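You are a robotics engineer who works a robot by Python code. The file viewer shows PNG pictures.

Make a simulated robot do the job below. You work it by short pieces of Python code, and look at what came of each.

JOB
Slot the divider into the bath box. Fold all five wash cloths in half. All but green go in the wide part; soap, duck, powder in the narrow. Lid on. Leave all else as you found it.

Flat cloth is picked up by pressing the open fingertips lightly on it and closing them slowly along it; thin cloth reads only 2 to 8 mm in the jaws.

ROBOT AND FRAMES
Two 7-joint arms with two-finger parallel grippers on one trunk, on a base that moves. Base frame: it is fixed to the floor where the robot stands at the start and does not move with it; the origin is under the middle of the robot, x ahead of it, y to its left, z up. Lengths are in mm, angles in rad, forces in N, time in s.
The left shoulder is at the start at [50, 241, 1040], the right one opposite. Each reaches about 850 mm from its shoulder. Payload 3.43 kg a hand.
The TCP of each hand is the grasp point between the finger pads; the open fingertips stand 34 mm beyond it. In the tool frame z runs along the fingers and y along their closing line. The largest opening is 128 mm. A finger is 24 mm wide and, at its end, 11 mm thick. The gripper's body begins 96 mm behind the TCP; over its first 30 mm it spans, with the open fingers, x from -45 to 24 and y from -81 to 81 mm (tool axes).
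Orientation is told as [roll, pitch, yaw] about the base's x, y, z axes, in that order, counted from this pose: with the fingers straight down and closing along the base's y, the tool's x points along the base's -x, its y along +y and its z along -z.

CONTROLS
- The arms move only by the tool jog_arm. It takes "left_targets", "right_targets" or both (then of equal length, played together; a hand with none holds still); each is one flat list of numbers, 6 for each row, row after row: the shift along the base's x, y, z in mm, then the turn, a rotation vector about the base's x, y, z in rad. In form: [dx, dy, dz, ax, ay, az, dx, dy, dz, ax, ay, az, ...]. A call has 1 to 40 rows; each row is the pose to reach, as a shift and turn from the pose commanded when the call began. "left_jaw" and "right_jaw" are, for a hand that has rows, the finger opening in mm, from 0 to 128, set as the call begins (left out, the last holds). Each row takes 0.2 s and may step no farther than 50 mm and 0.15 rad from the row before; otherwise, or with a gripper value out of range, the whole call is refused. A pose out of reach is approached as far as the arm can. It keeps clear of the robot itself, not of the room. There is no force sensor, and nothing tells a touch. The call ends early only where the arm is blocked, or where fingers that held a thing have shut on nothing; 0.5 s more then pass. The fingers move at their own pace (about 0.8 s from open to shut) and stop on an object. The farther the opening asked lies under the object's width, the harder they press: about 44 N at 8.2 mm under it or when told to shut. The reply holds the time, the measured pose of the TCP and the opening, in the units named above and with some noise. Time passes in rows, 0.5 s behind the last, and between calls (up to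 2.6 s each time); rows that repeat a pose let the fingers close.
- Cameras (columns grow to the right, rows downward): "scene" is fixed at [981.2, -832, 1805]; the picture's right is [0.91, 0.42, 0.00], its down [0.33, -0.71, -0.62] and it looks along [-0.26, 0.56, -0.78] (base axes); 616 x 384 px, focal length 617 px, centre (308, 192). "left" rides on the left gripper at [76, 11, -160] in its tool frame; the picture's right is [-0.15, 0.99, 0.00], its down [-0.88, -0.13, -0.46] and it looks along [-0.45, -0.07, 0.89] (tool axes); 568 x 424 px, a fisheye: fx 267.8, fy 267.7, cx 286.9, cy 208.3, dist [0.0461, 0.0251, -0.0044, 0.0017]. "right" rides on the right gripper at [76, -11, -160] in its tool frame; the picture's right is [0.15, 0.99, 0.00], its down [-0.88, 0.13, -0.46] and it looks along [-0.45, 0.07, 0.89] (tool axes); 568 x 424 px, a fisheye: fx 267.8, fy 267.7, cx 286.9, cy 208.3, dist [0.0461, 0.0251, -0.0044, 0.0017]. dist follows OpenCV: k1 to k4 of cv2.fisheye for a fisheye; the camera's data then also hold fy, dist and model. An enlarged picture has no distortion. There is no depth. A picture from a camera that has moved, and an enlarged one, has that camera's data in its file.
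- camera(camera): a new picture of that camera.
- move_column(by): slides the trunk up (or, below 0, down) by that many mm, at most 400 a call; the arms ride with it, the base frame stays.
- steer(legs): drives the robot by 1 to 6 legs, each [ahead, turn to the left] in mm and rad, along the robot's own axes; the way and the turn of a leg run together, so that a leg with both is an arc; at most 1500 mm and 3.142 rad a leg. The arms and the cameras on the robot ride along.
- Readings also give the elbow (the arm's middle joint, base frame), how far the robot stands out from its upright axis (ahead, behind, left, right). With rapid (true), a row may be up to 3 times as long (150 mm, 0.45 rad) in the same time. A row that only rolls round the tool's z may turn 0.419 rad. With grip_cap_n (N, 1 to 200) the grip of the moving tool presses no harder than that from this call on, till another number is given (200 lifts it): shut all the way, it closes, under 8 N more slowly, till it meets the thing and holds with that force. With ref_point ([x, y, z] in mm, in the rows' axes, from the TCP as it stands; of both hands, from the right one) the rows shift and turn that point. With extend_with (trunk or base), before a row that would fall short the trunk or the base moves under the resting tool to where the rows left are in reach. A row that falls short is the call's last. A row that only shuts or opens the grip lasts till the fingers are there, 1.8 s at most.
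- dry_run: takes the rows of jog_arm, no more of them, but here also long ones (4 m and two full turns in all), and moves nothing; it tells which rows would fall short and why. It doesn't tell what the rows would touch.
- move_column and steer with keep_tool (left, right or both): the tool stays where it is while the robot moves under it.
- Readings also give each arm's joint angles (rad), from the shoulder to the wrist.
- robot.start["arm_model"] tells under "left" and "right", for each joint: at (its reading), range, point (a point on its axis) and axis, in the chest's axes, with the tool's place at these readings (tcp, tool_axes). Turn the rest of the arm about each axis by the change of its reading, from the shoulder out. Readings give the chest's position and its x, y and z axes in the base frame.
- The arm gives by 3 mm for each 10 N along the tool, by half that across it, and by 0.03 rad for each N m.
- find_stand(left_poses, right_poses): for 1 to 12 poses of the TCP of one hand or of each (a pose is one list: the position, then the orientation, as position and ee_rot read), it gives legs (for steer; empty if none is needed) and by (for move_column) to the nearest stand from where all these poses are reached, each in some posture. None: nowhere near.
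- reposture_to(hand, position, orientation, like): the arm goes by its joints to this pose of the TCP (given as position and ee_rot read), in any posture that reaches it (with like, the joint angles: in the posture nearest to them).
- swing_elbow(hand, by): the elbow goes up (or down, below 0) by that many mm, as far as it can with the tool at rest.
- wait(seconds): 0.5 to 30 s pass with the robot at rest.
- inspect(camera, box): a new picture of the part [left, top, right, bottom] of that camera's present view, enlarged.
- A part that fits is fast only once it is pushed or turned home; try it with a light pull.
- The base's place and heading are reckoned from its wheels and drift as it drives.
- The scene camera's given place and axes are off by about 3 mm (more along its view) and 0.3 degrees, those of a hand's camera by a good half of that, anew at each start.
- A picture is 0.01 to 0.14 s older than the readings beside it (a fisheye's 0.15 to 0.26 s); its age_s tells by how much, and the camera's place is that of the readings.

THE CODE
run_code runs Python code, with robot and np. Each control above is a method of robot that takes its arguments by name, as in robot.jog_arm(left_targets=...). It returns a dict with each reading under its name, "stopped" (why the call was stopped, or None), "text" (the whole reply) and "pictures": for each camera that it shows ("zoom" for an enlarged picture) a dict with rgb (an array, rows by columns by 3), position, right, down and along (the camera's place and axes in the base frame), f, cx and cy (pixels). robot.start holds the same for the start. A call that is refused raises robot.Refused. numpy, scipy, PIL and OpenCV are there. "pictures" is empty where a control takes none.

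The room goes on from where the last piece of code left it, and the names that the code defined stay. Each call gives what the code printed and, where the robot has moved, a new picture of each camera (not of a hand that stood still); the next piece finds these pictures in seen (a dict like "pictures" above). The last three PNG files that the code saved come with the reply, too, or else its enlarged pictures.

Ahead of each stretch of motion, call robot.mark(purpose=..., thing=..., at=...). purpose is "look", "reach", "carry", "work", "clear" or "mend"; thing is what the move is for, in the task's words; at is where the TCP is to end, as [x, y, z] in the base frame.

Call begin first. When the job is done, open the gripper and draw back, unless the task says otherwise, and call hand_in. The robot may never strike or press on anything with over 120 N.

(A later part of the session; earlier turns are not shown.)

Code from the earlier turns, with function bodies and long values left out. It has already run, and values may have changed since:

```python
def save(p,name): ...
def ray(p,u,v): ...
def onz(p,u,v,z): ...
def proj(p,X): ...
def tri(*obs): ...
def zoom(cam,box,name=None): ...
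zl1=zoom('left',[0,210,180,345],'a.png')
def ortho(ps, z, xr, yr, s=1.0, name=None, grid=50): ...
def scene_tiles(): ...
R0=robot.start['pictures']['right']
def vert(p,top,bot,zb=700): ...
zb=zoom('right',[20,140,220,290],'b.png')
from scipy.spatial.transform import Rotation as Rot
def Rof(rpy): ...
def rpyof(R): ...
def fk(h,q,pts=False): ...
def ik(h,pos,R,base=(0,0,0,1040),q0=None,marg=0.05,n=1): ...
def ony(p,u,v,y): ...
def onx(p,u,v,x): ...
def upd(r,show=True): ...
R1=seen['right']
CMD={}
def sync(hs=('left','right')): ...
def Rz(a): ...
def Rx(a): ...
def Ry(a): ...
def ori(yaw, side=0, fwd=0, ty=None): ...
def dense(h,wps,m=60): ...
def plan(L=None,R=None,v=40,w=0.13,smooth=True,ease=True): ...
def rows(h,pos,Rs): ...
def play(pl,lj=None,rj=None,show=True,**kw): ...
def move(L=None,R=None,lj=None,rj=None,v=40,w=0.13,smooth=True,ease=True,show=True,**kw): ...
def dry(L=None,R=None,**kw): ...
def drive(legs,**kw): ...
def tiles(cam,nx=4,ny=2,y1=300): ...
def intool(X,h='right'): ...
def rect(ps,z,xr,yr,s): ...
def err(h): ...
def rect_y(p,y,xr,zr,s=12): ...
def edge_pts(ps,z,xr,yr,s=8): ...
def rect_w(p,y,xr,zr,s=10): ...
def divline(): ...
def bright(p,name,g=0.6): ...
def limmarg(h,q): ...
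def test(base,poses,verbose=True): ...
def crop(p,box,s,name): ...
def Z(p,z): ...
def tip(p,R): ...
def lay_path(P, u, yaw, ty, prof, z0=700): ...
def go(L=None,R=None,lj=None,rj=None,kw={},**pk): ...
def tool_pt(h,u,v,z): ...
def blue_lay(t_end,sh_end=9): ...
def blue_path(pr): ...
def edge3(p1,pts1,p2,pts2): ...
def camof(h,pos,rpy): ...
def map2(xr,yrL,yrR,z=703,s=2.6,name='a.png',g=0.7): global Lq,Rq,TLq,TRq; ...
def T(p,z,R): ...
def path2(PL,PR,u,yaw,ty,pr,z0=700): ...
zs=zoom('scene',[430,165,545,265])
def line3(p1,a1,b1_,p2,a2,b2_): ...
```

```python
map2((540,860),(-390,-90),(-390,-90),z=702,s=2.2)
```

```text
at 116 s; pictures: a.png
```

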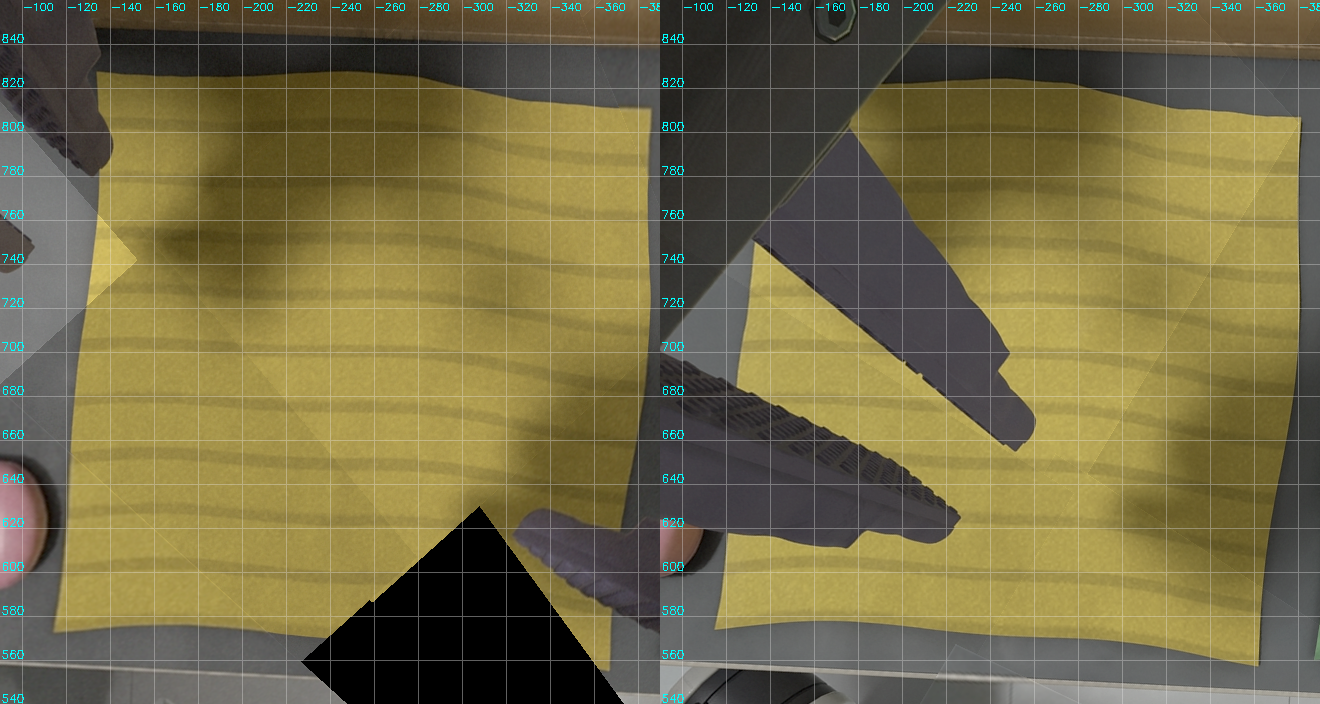

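```python
def press_close(PL,PR,Rc,name,zc=732.2,jaw=60,via=None,cap=20):
    robot.mark(purpose='reach',thing=name,at=[float(PR[0]),float(PR[1]),735])
    Lw=[T(PL,775,Rc),T(PL,742,Rc),T(PL,zc,Rc)];Rw=[T(PR,775,Rc),T(PR,742,Rc),T(PR,zc,Rc)]
    v=[40,20,4.5]
    if via: Lw=[via[0]]+Lw;Rw=[via[1]]+Rw;v=[40]+v
    r=go(Lw,Rw,lj=jaw,rj=jaw,v=v)
    if not r or r['stopped'] or min(err('left')[0][2],err('right')[0][2])<1.8: print('no good contact'); return None
    robot.mark(purpose='work',thing=name,at=[float(PR[0]),float(PR[1]),735])
    W={}
    for h in('left','right'):
        ax=CMD[h][1][:,0]; e=err(h)[1]@ax
        W[h]=[(None,Rot.from_rotvec(-ax*e).as_matrix()@CMD[h][1])]
    return move(W['left'],W['right'],lj=0,rj=0,grip_cap_n=cap,ease=False)
PL=np.array([700.3,-166.,0]);PR=np.array([687,-336.,0]); Rc=ori(90,ty=-0.07)
r=press_close(PL,PR,Rc,'yellow wash cloth')
```

```text
stopped: None | t 118.7
left [700.0, -165.8, 735.4] [-0.002, -0.003, 1.501] open 60.1 q [1.4, 0.433, -1.56, 1.662, -1.73, 1.529, 0.236] elb [771.0, 124.0, 988.0]
right [686.9, -335.4, 735.4] [-0.002, 0.003, 1.505] open 51.0 q [1.393, 0.243, -1.494, 1.185, -1.745, 1.538, 1.936] elb [395.0, -404.0, 984.0]
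base [289.3, 42.2, -0.644] chest [290.5, 43.6, 1037.1]
left err [-0.3  0.2  3.2] [ 0.003 -0.002  0.   ] rows 10
right err [-0.1  0.6  3.2] [-0.003 -0.002  0.004] rows 10
stopped: None | t 120.1
left [699.6, -166.1, 735.4] [0.0, 0.002, 1.501] open 42.6 q [1.398, 0.436, -1.559, 1.667, -1.731, 1.524, 0.237] elb [772.0, 125.0, 988.0]
right [687.2, -335.4, 735.4] [0.0, 0.003, 1.501] open 49.1 q [1.393, 0.241, -1.494, 1.183, -1.745, 1.538, 1.937] elb [395.0, -404.0, 984.0]
base [289.3, 42.2, -0.644] chest [290.5, 43.5, 1037.1]
left err [-0.7 -0.1  3.2] [-0.002 -0.002  0.   ] rows 1
right err [0.2 0.6 3.2] [-0.003 -0.002  0.   ] rows 1
at 120 s; pictures: scene, right, left
```

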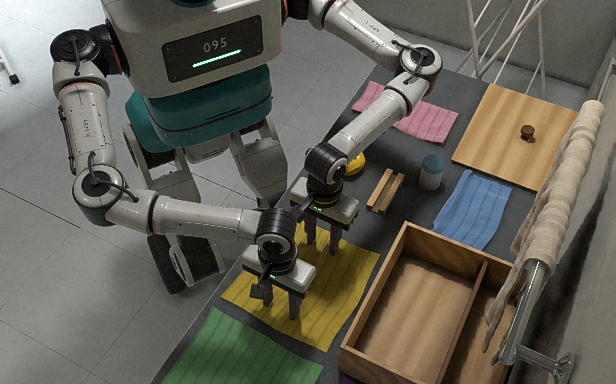

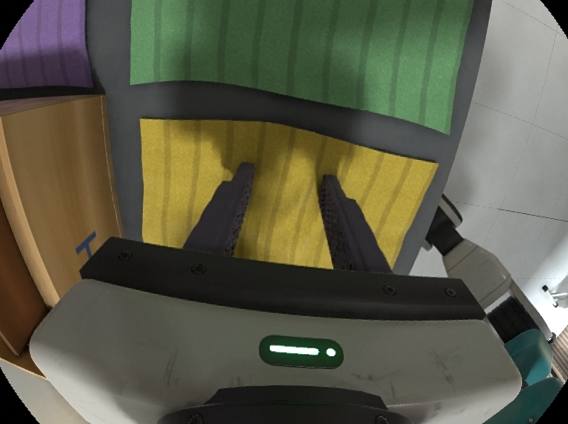

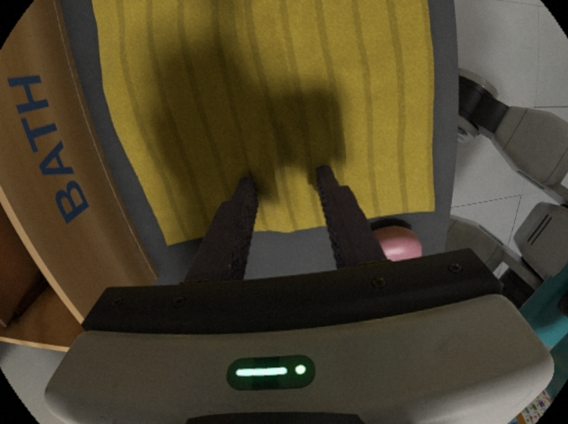

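```python
map2((560,840),(-300,-90),(-400,-190),z=702,s=2.6)
```

```text
at 120 s; pictures: a.png
```

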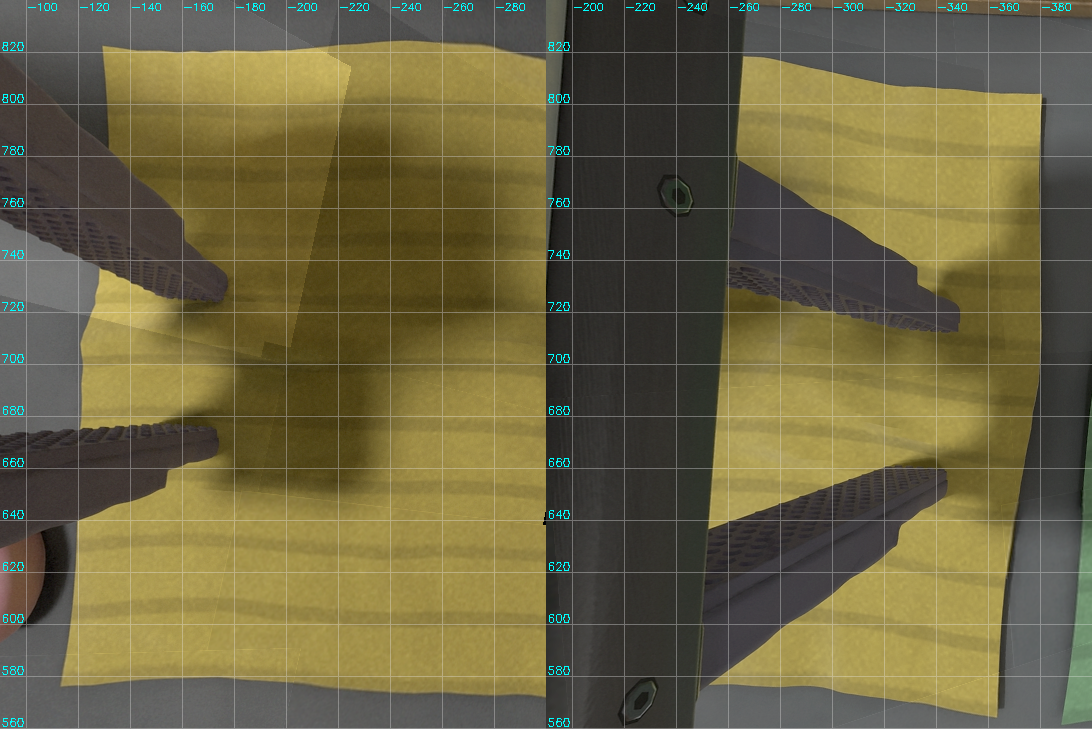

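```python
r=move([(CMD['left'][0]+[0,0,0.8],None)],[(CMD['right'][0]+[0,0,0.8],None)],lj=0,rj=0,grip_cap_n=35,ease=False)
```

```text
stopped: None | t 121.4
left [700.6, -168.7, 738.4] [0.0, 0.009, 1.499] open 3.1 q [1.403, 0.436, -1.553, 1.665, -1.73, 1.522, 0.232] elb [772.0, 125.0, 989.0]
right [687.4, -335.6, 735.5] [-0.002, 0.0, 1.503] open 3.1 q [1.393, 0.241, -1.492, 1.183, -1.744, 1.538, 1.936] elb [395.0, -404.0, 984.0]
base [289.3, 42.1, -0.644] chest [290.8, 43.2, 1037.2]
left err [ 0.3 -2.7  5.4] [-0.009 -0.001 -0.002] rows 1
right err [0.4 0.4 2.5] [-0.    -0.004  0.002] rows 1
at 121 s; pictures: scene, right, left
```

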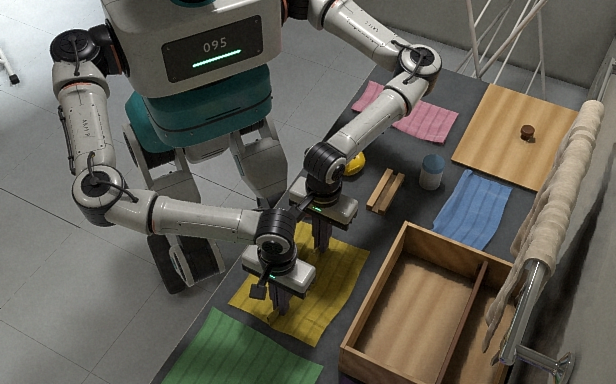

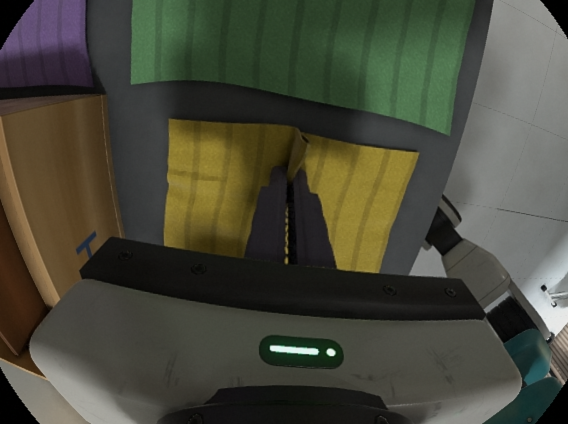

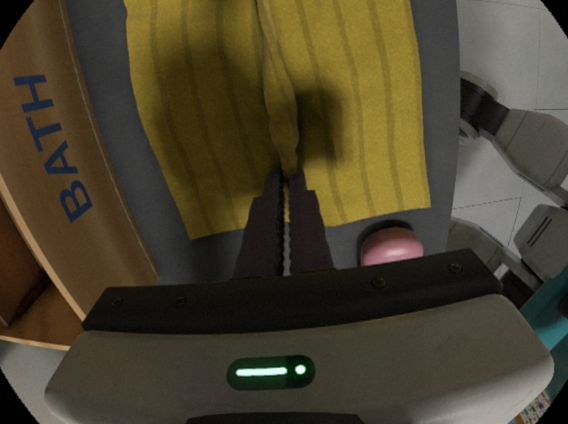

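```python
map2((560,840),(-300,-90),(-400,-190),z=702,s=2.6)
```

```text
at 122 s; pictures: a.png
```

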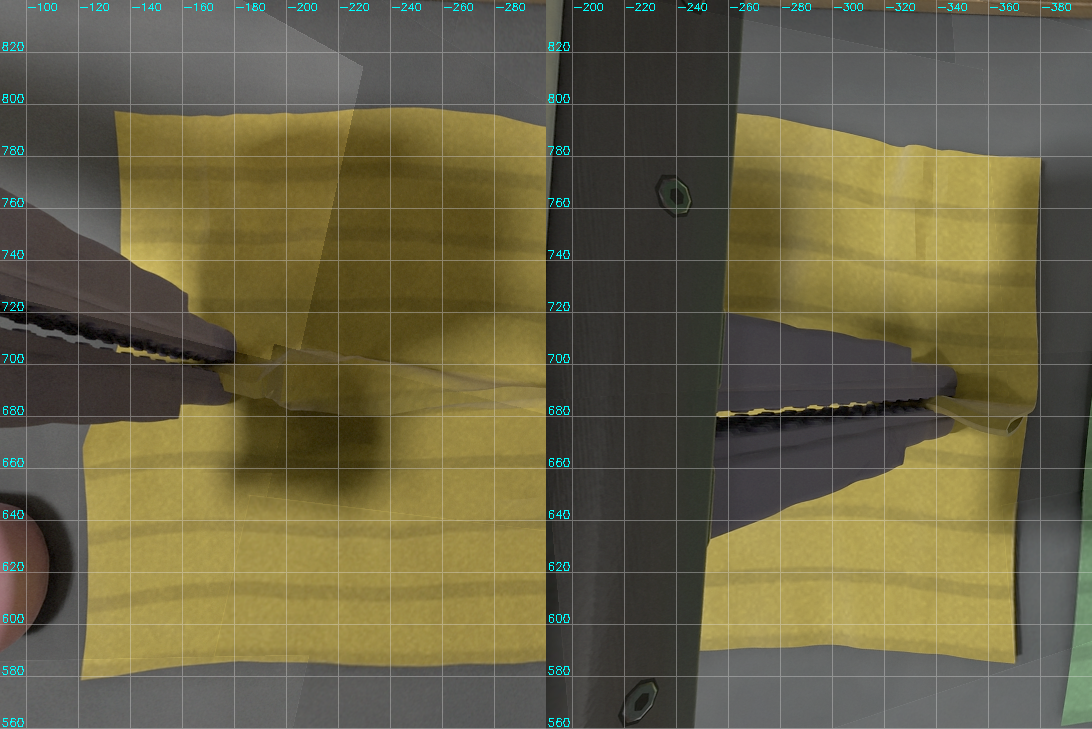

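```python
zl=zoom('left',[235,90,345,200]); bright(zl,'a.png',0.55)
zs=zoom('scene',[285,215,365,275]); bright(zs,'b.png',0.7)
```

```text
at 122 s; pictures: a.png, b.png
```

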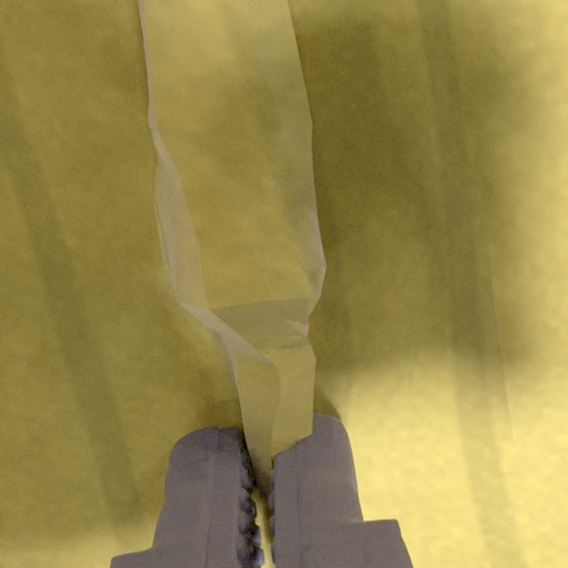

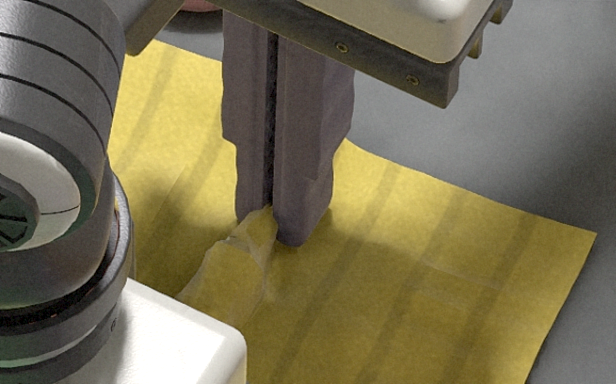

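```python
robot.mark(purpose='mend',thing='yellow wash cloth',at=[690,-166,735])
PL=np.array([690.5,-166.,0])
r=move(L=[([700.3,-167,741],Rc),([700.3,-167,742],Rc),([691,-166,745],Rc)],lj=42,v=[8,1,10],smooth=False,ease=False,grip_cap_n=200)
zl=zoom('left',[205,70,375,240]); bright(zl,'a.png',0.55)
```

```text
stopped: None | t 122.6
left [690.8, -165.7, 745.5] [-0.003, -0.004, 1.496] open 42.2 q [1.415, 0.428, -1.552, 1.696, -1.719, 1.548, 0.265] elb [772.0, 123.0, 992.0]
right [687.2, -335.5, 735.5] [-0.002, 0.0, 1.504] open 2.1 q [1.393, 0.243, -1.492, 1.187, -1.744, 1.538, 1.936] elb [395.0, -405.0, 984.0]
base [289.3, 42.2, -0.644] chest [291.0, 43.2, 1037.0]
left err [-0.2  0.3  0.5] [ 0.004 -0.003 -0.005] rows 3
at 123 s; pictures: scene, left, a.png
```

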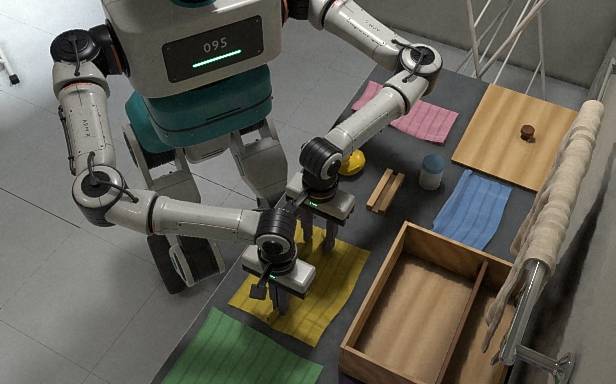

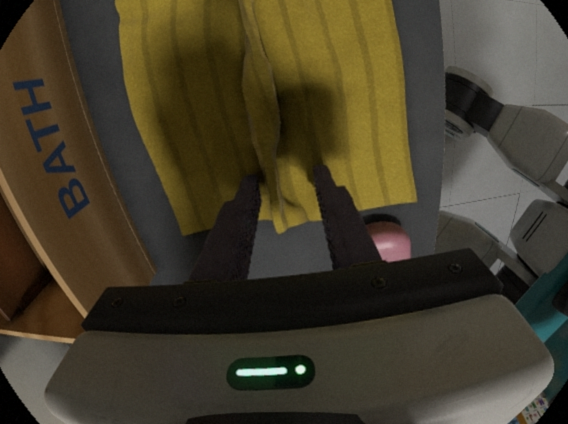

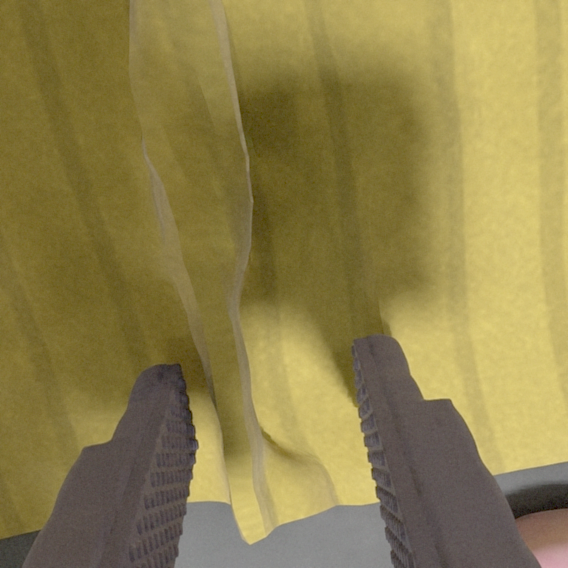

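```python
r=move(L=[T(PL,733.7,Rc)],v=4,ease=False)
r=move(L=[(None,None)],lj=0,grip_cap_n=16,ease=False)
```

```text
stopped: None | t 123.5
left [690.7, -166.4, 735.5] [-0.003, -0.002, 1.496] open 42.2 q [1.398, 0.424, -1.562, 1.686, -1.735, 1.531, 0.262] elb [771.0, 122.0, 987.0]
right [687.2, -335.5, 735.5] [-0.002, 0.0, 1.504] open 2.1 q [1.393, 0.243, -1.492, 1.187, -1.745, 1.536, 1.936] elb [395.0, -405.0, 984.0]
base [289.3, 42.2, -0.644] chest [290.9, 43.3, 1037.1]
left err [ 0.2 -0.4  1.8] [ 0.002 -0.003 -0.005] rows 3
stopped: None | t 127.5
left [689.7, -166.0, 735.6] [0.002, 0.007, 1.496] open 3.1 q [1.395, 0.431, -1.559, 1.695, -1.735, 1.524, 0.262] elb [771.0, 124.0, 987.0]
right [687.2, -335.5, 735.5] [-0.002, 0.0, 1.504] open 2.1 q [1.393, 0.243, -1.492, 1.187, -1.745, 1.536, 1.936] elb [395.0, -405.0, 984.0]
base [289.3, 42.2, -0.644] chest [290.7, 43.2, 1037.1]
left err [-0.8  0.   1.9] [-0.007  0.003 -0.005] rows 1
at 128 s; pictures: scene, left
```

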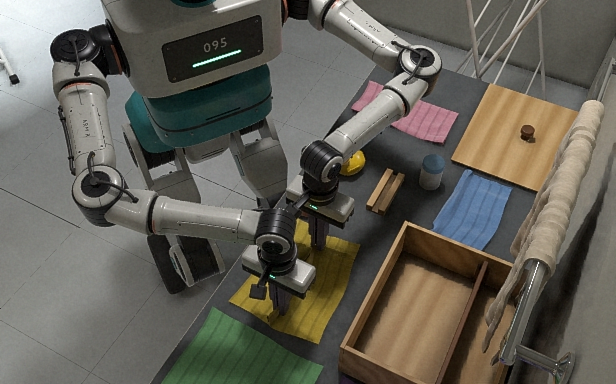

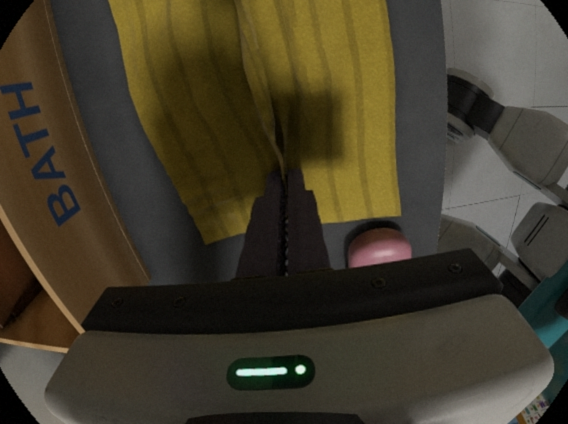

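```python
map2((560,840),(-300,-90),(-400,-190),z=702,s=2.6)
zl=zoom('left',[235,90,345,200]); bright(zl,'b.png',0.55)
```

```text
at 128 s; pictures: a.png, b.png
```

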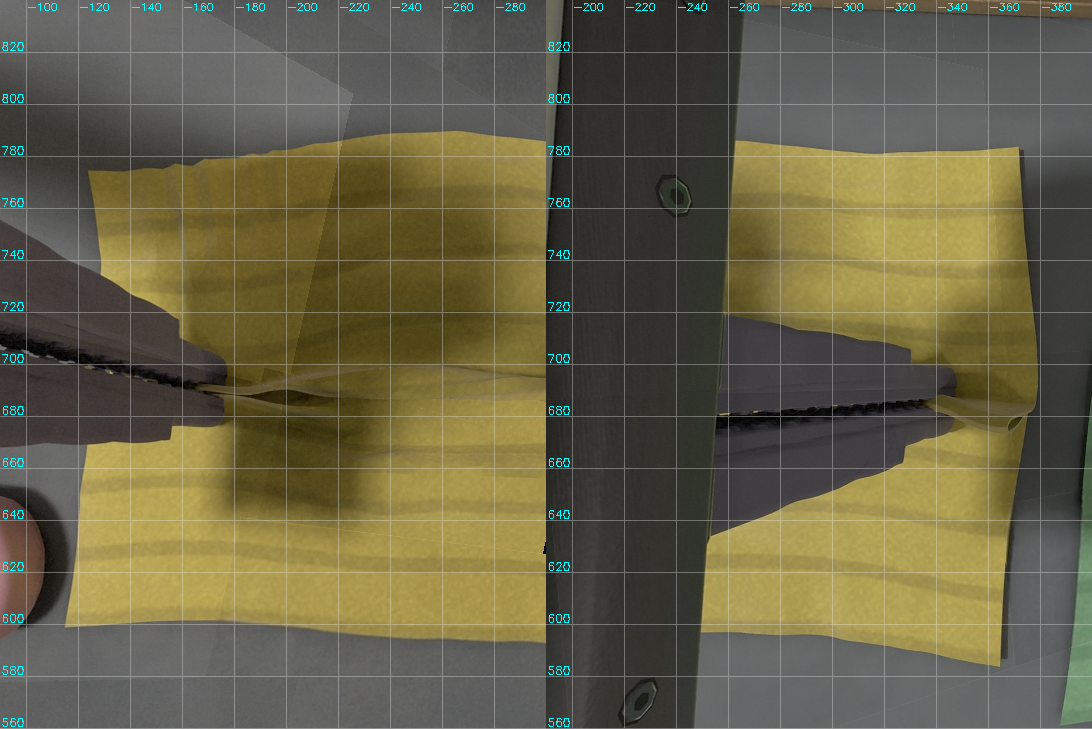

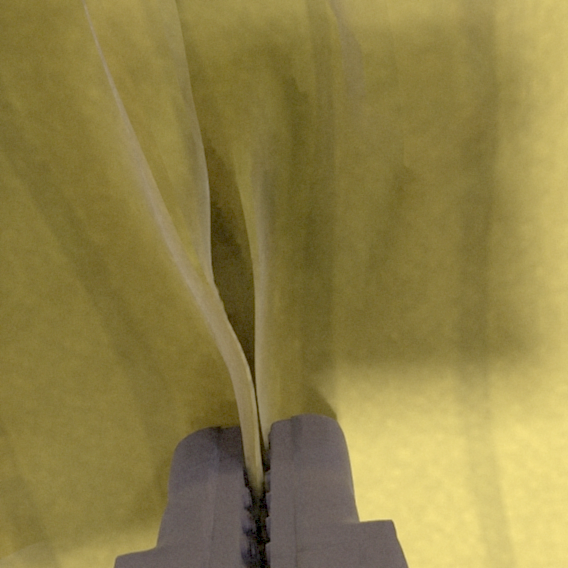

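```python
def lay_prof(Lh,t0,t1):
    # relative to the touchdown point; Lh: hanging length
    return [(2,Lh+8,t0),(26,Lh-5,t0+(t1-t0)*.15),(62,Lh-19,t0+(t1-t0)*.4),(Lh-9,Lh*.52,t0+(t1-t0)*.7),(Lh+7,22,t1-1),(Lh+13,13,t1)]
ty_=-0.05; u=np.array([-np.cos(ty_),-np.sin(ty_)])
TL=np.array([797,-166.,0]);TR=np.array([788.5,-336.,0])
L=lay_path(PL,u,90,ty_,[(0,50,3),(-20,108,8)])+lay_path(TL,u,90,ty_,[(0,120,15)])
R=lay_path(PR,u,90,ty_,[(0,50,3),(-20,108,8)])+lay_path(TR,u,90,ty_,[(0,120,15)])
robot.mark(purpose='work',thing='yellow wash cloth',at=list(R[-1][0].round()))
r=go(L,R,v=[20,22,20])
```

```text
stopped: None | t 130.2
left [788.8, -165.6, 852.8] [-0.258, 0.002, 1.517] open 3.1 q [1.63, 0.469, -1.511, 1.623, -1.77, 1.695, 0.15] elb [777.0, 134.0, 1055.0]
right [779.8, -335.7, 852.6] [-0.264, 0.002, 1.52] open 2.1 q [1.56, 0.12, -1.382, 1.0, -1.756, 1.47, 1.847] elb [425.0, -380.0, 1037.0]
base [289.3, 42.2, -0.644] chest [291.2, 42.9, 1037.0]
left err [ 0.6 -0.  -0. ] [-0.002  0.004 -0.004] rows 11
right err [ 0.1 -0.1 -0.2] [-0.002 -0.002 -0.001] rows 11
at 130 s; pictures: scene, right, left
```

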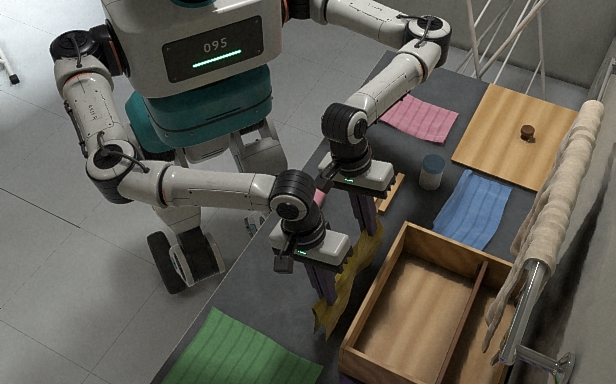

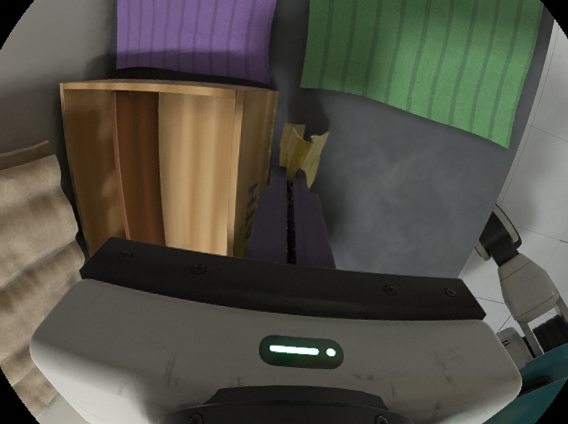

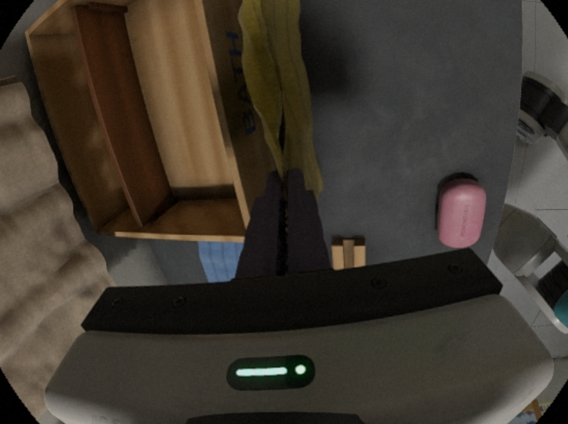

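```python
pr=[(3,103,15),(30,89,16),(74,77,19),(101,50,23),(117,22,26),(122,13,27)]
L,R=path2(TL,TR,u,90,ty_,pr)
robot.mark(purpose='work',thing='yellow wash cloth',at=list(R[-1][0].round()))
r=go(L,R,v=[15,22,22,20,18,14])
map2((620,840),(-300,-90),(-400,-190),z=703,s=2.6)
```

```text
stopped: None | t 133.2
left [659.4, -159.3, 743.2] [-0.473, 0.0, 1.518] open 3.1 q [1.463, 0.234, -1.759, 1.939, -2.093, 1.737, 0.747] elb [751.0, 66.0, 1004.0]
right [650.6, -329.3, 743.4] [-0.466, -0.002, 1.52] open 2.1 q [1.258, 0.656, -1.468, 1.866, -2.114, 1.178, 2.238] elb [280.0, -466.0, 964.0]
base [289.3, 42.2, -0.644] chest [291.2, 43.0, 1041.1]
left err [-0.3 -0.2 -0.1] [-0.    -0.002 -0.003] rows 11
right err [-0.6 -0.2  0.1] [ 0.002  0.005 -0.001] rows 11
at 133 s; pictures: scene, right, left, a.png
```

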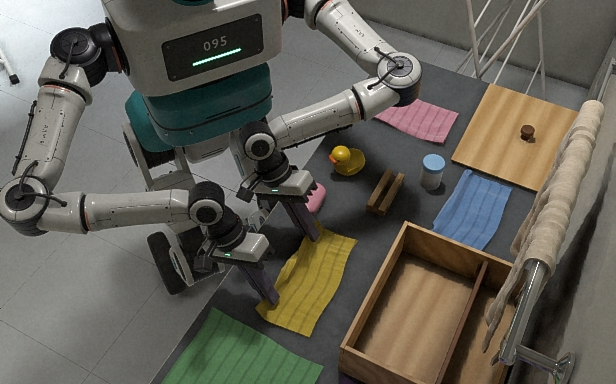

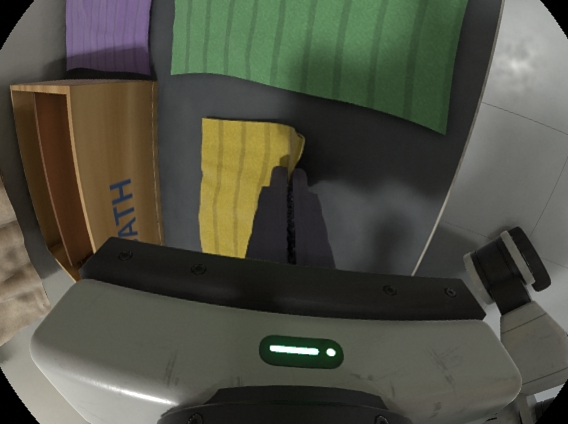

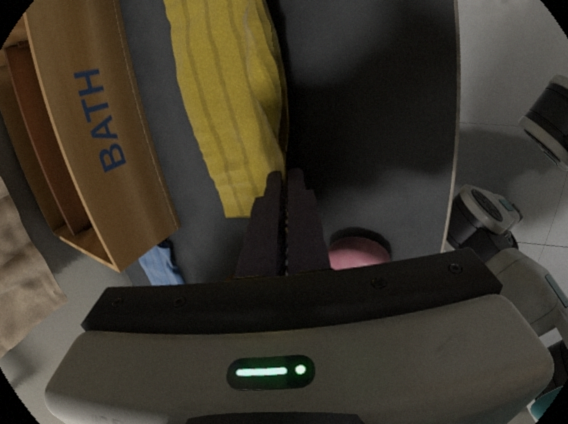

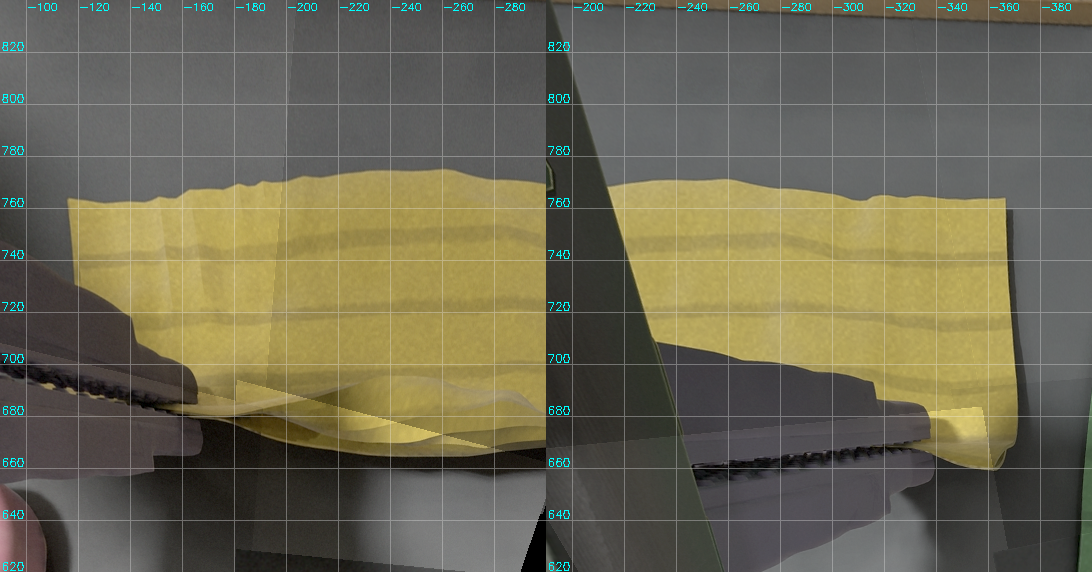

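```python
def release(TL,TR,u,yaw,ty_,d,t1,name,hend=135):
    L,R=path2(TL,TR,u,yaw,ty_,[(d+11,36,t1-3),(d+6,95,4),(d-20,hend,0)])
    robot.mark(purpose='clear',thing=name,at=list(R[-1][0].round()))
    move([(None,None)],[(None,None)],lj=22,rj=22,grip_cap_n=200,show=False)
    return go(L,R,v=[20,35,35])
r=release(TL,TR,u,90,ty_,122,27,'yellow wash cloth')
```

```text
stopped: None | t 135.8
left [694.8, -161.2, 869.5] [0.005, -0.002, 1.517] open 22.1 q [1.578, 0.435, -1.377, 1.696, -1.534, 1.765, 0.284] elb [775.0, 123.0, 1047.0]
right [686.5, -331.0, 869.0] [0.002, -0.005, 1.522] open 22.3 q [1.593, 0.234, -1.389, 1.197, -1.614, 1.752, 1.939] elb [400.0, -405.0, 1051.0]
base [289.3, 42.2, -0.644] chest [291.0, 42.9, 1041.1]
left err [-0.3 -0.3  0.5] [ 0.002  0.005 -0.004] rows 7
right err [-0.1 -0.1  0. ] [0.005 0.002 0.001] rows 7
at 136 s; pictures: scene, right, left
```

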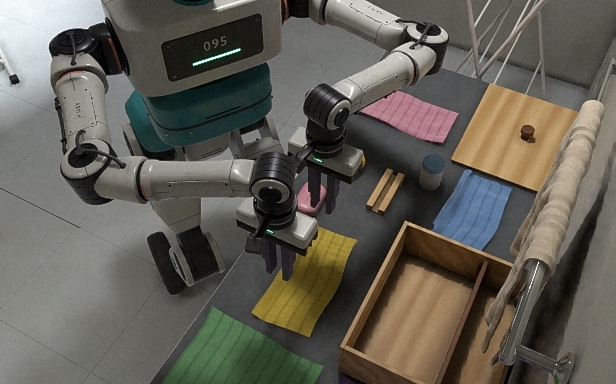

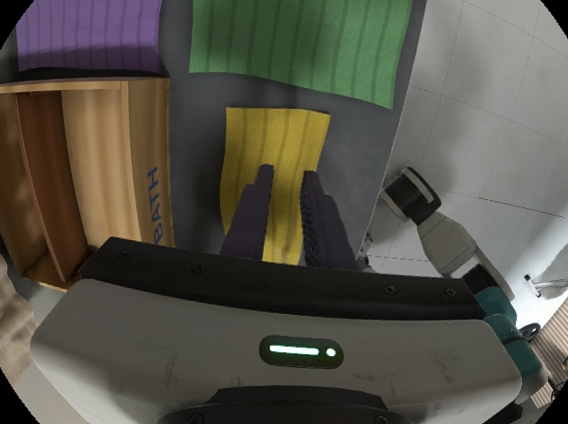

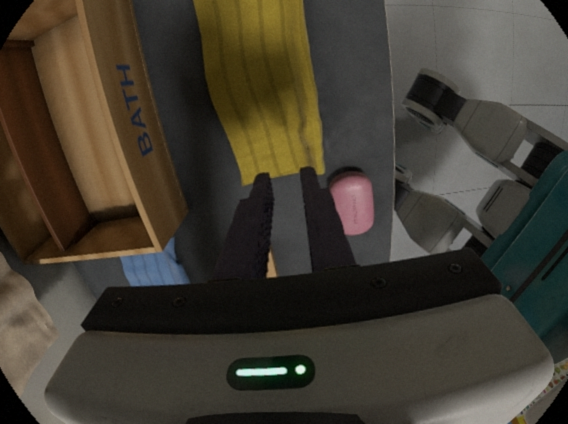

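```python
map2((600,820),(-340,-90),(-400,-150),z=703,s=2.6)
zs=zoom('scene',[245,220,375,345]); bright(zs,'b.png',0.8)
zs=zoom('scene',[250,295,330,345]); bright(zs,'c.png',0.8)
```

```text
at 136 s; pictures: a.png, b.png, c.png
```

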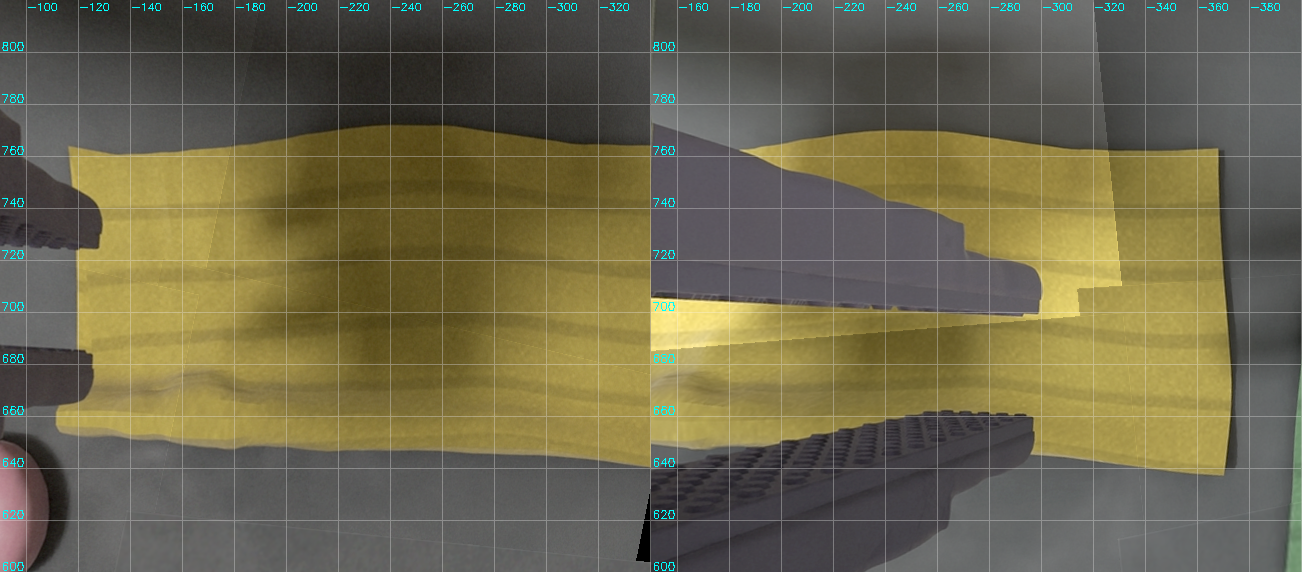

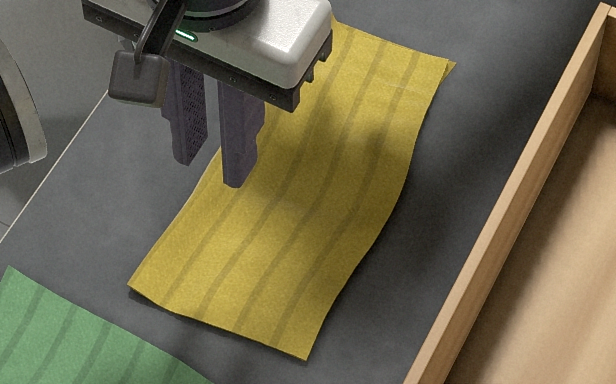

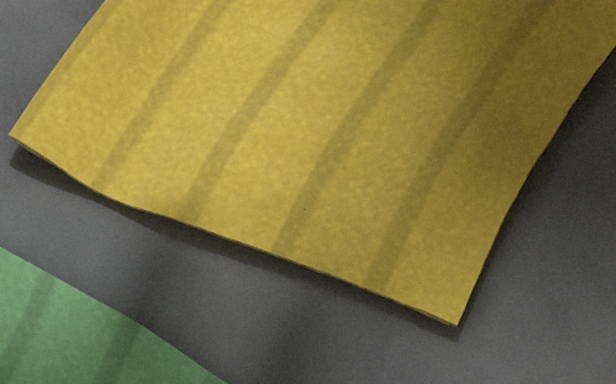

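```python
robot.mark(purpose='reach',thing='green wash cloth',at=[674,-605,735])
r=drive([[0,-1.16],[255,0.13],[85,1.12]])
```

```text
stopped: None | t 143.4
left [715.9, -428.0, 869.1] [0.002, -0.002, 1.648] open 22.1 q [1.578, 0.433, -1.377, 1.696, -1.538, 1.766, 0.295] elb [760.0, -137.0, 1047.0]
right [728.1, -597.5, 869.1] [-0.002, -0.002, 1.644] open 22.3 q [1.593, 0.236, -1.389, 1.203, -1.616, 1.751, 1.943] elb [453.0, -707.0, 1052.0]
base [292.3, -272.6, -0.518] chest [289.9, -274.8, 1041.1]
at 143 s; pictures: scene, right, left
```

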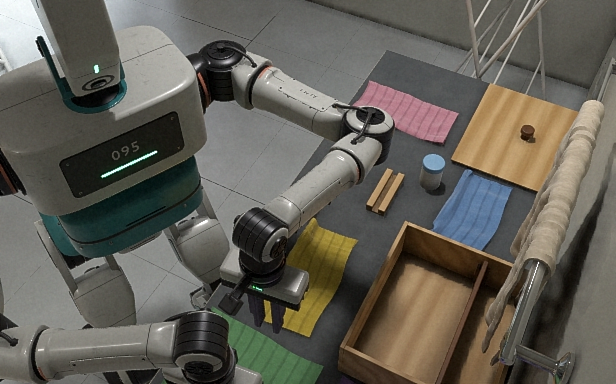

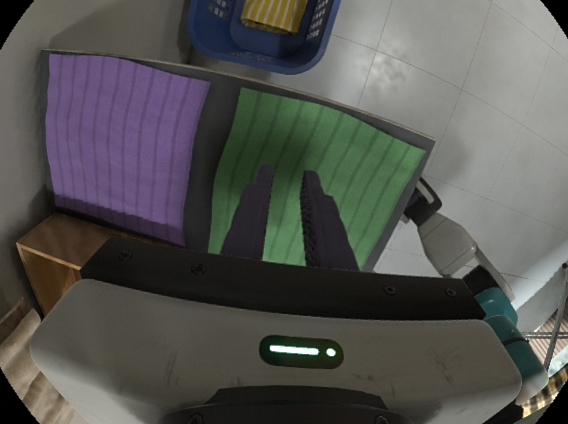

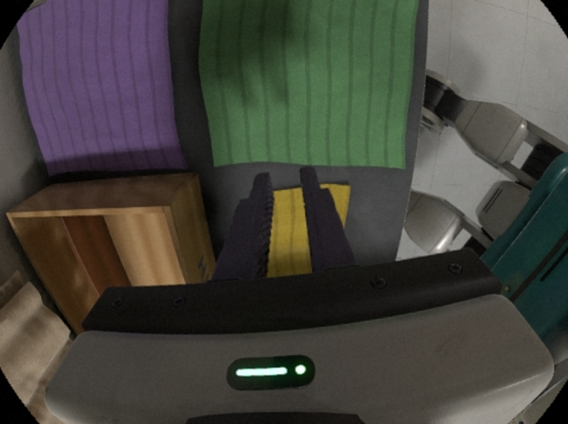

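```python
map2((520,850),(-680,-370),(-680,-370),z=702,s=2.1)
```

```text
at 143 s; pictures: a.png
```

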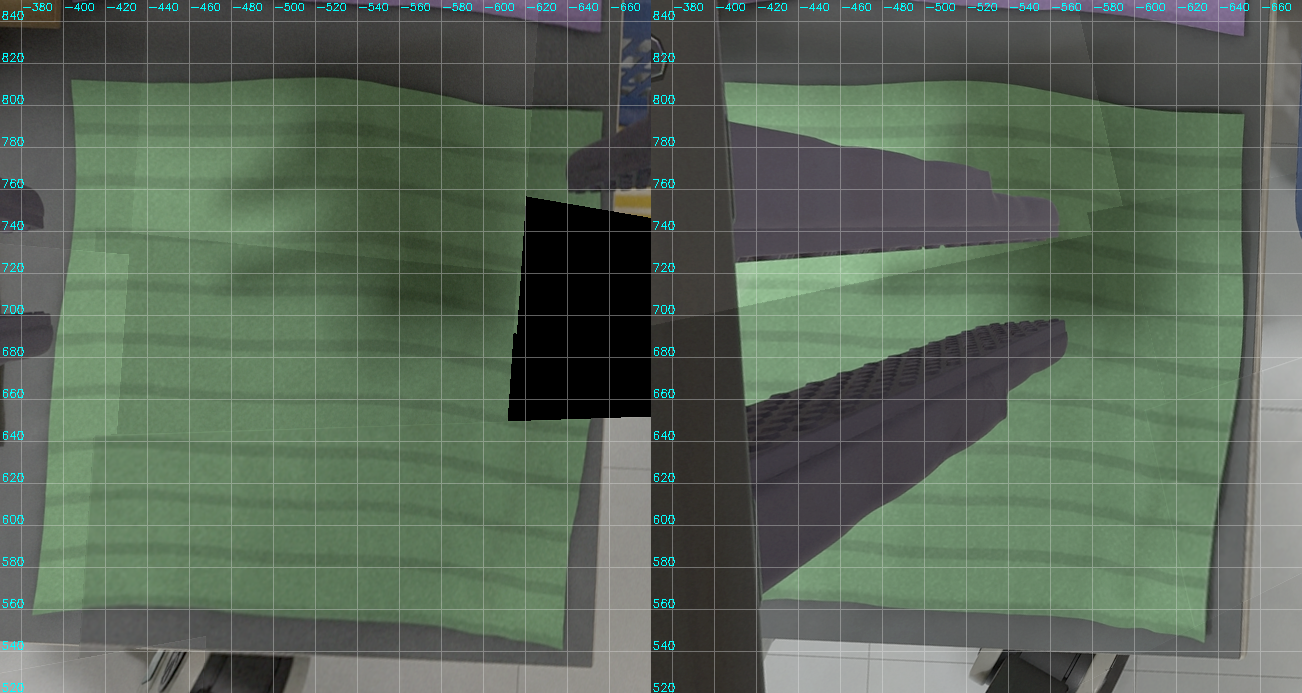

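```python
PL=np.array([686.2,-437.,0]);PR=np.array([674,-607.,0]); Rc=ori(90,ty=-0.07)
r=press_close(PL,PR,Rc,'green wash cloth',zc=733.4,cap=18)
```

```text
stopped: None | t 145.1
left [685.9, -436.8, 735.5] [-0.002, -0.002, 1.503] open 60.1 q [1.361, 0.398, -1.541, 1.738, -1.77, 1.555, 0.22] elb [753.0, -145.0, 981.0]
right [674.3, -607.1, 735.5] [0.002, 0.002, 1.506] open 60.3 q [1.358, 0.419, -1.489, 1.484, -1.763, 1.552, 2.175] elb [408.0, -744.0, 981.0]
base [292.4, -272.6, -0.518] chest [289.4, -274.5, 1041.3]
left err [-0.3  0.2  2.1] [ 0.002 -0.002  0.002] rows 8
right err [ 0.3 -0.1  2.1] [-0.002  0.002  0.005] rows 8
stopped: None | t 146.4
left [685.6, -437.0, 735.5] [0.0, 0.0, 1.501] open 49.1 q [1.361, 0.398, -1.539, 1.74, -1.77, 1.553, 0.218] elb [753.0, -144.0, 980.0]
right [674.2, -606.9, 735.4] [-0.002, 0.003, 1.505] open 46.6 q [1.358, 0.421, -1.489, 1.487, -1.766, 1.55, 2.178] elb [407.0, -744.0, 981.0]
base [292.4, -272.6, -0.518] chest [289.4, -274.5, 1041.1]
left err [-0.6  0.   2.1] [-0.    -0.002  0.   ] rows 1
right err [0.2 0.1 2. ] [-0.003  0.     0.004] rows 1
at 146 s; pictures: scene, right, left
```

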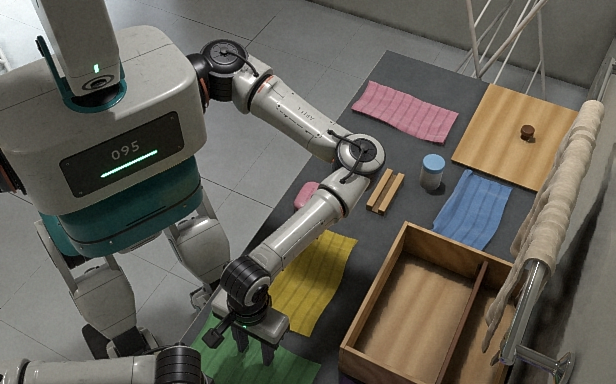

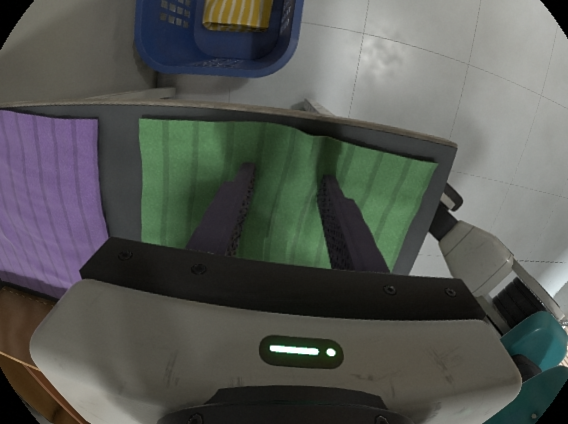

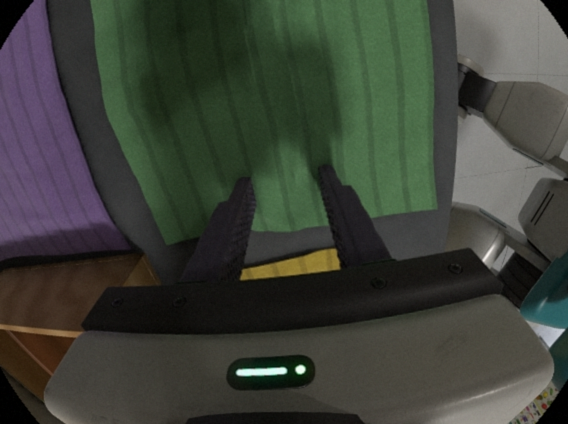

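```python
map2((540,820),(-570,-360),(-670,-460),z=702,s=2.6)
zl=zoom('left',[235,90,345,200]); bright(zl,'b.png',0.55)
```

```text
at 147 s; pictures: a.png, b.png
```

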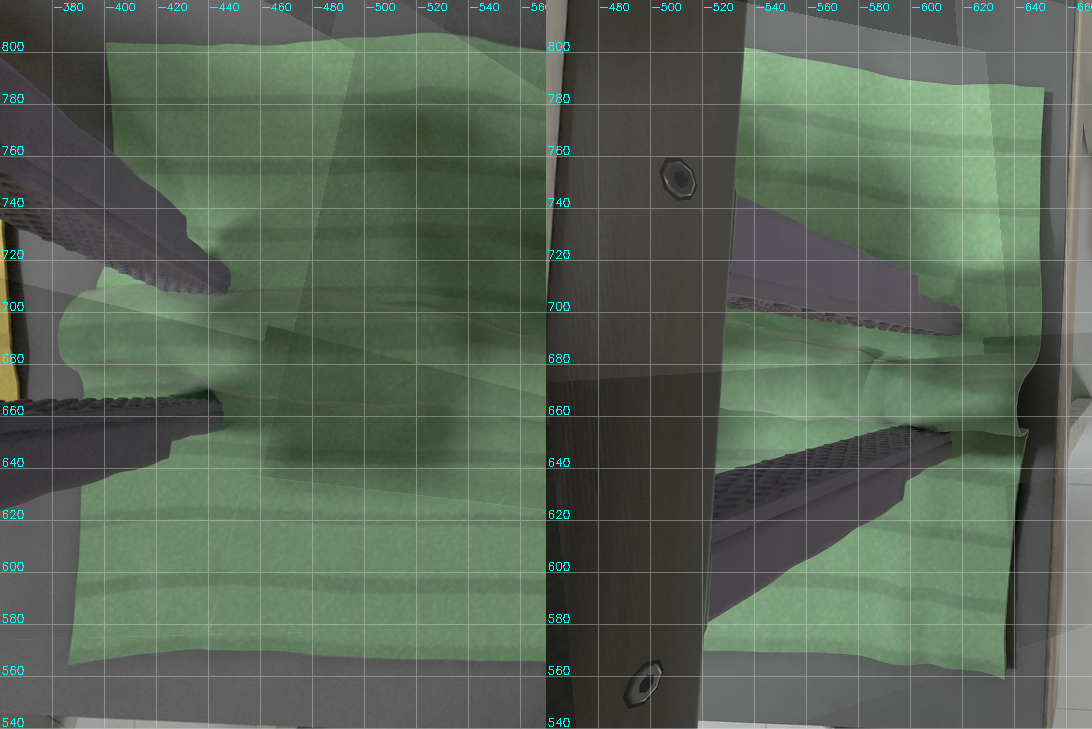

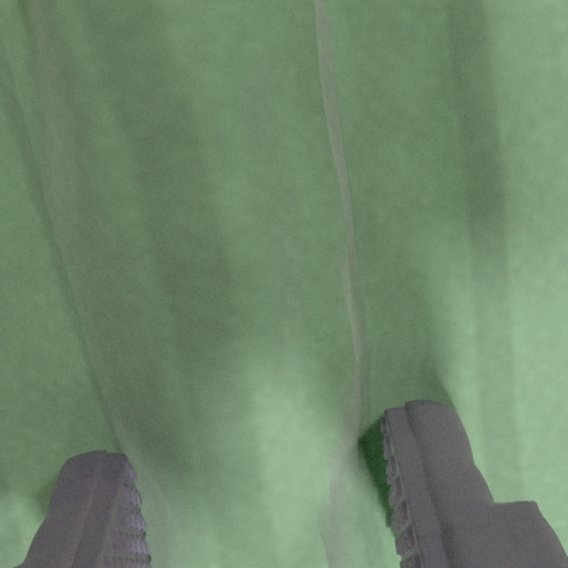

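```python
r=move([(None,None)],[(None,None)],lj=0,rj=0,grip_cap_n=18,ease=False)
```

```text
stopped: None | t 148.0
left [686.1, -437.3, 735.5] [0.0, 0.004, 1.497] open 20.2 q [1.361, 0.4, -1.539, 1.742, -1.772, 1.552, 0.215] elb [753.0, -144.0, 980.0]
right [674.4, -606.7, 735.5] [0.0, -0.002, 1.499] open 17.4 q [1.358, 0.421, -1.485, 1.485, -1.763, 1.55, 2.182] elb [407.0, -744.0, 981.0]
base [292.4, -272.6, -0.518] chest [289.6, -274.6, 1041.1]
left err [-0.1 -0.3  2.1] [-0.004 -0.002 -0.004] rows 1
right err [0.4 0.3 2.1] [ 0.002  0.002 -0.002] rows 1
at 148 s; pictures: scene, right, left
```

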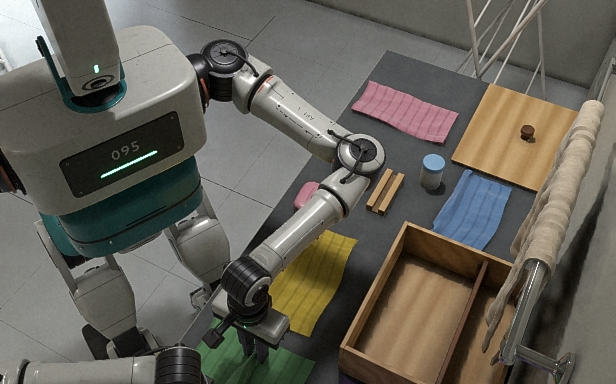

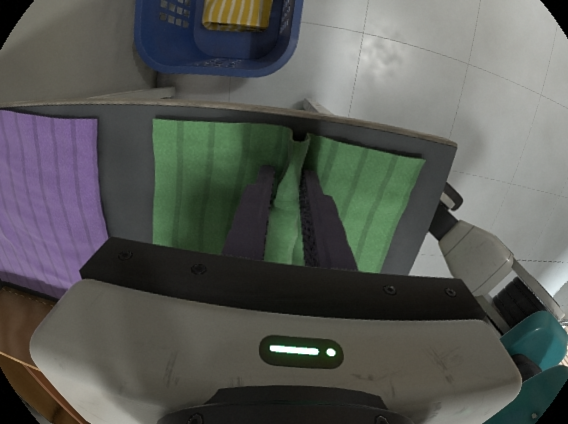

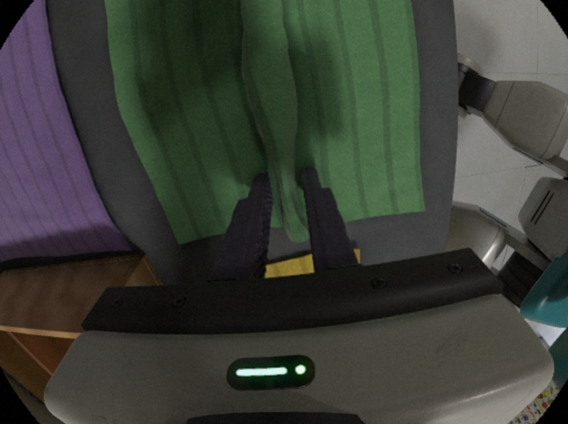

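```python
map2((540,820),(-570,-360),(-670,-460),z=702,s=2.6)
```

```text
at 148 s; pictures: a.png
```

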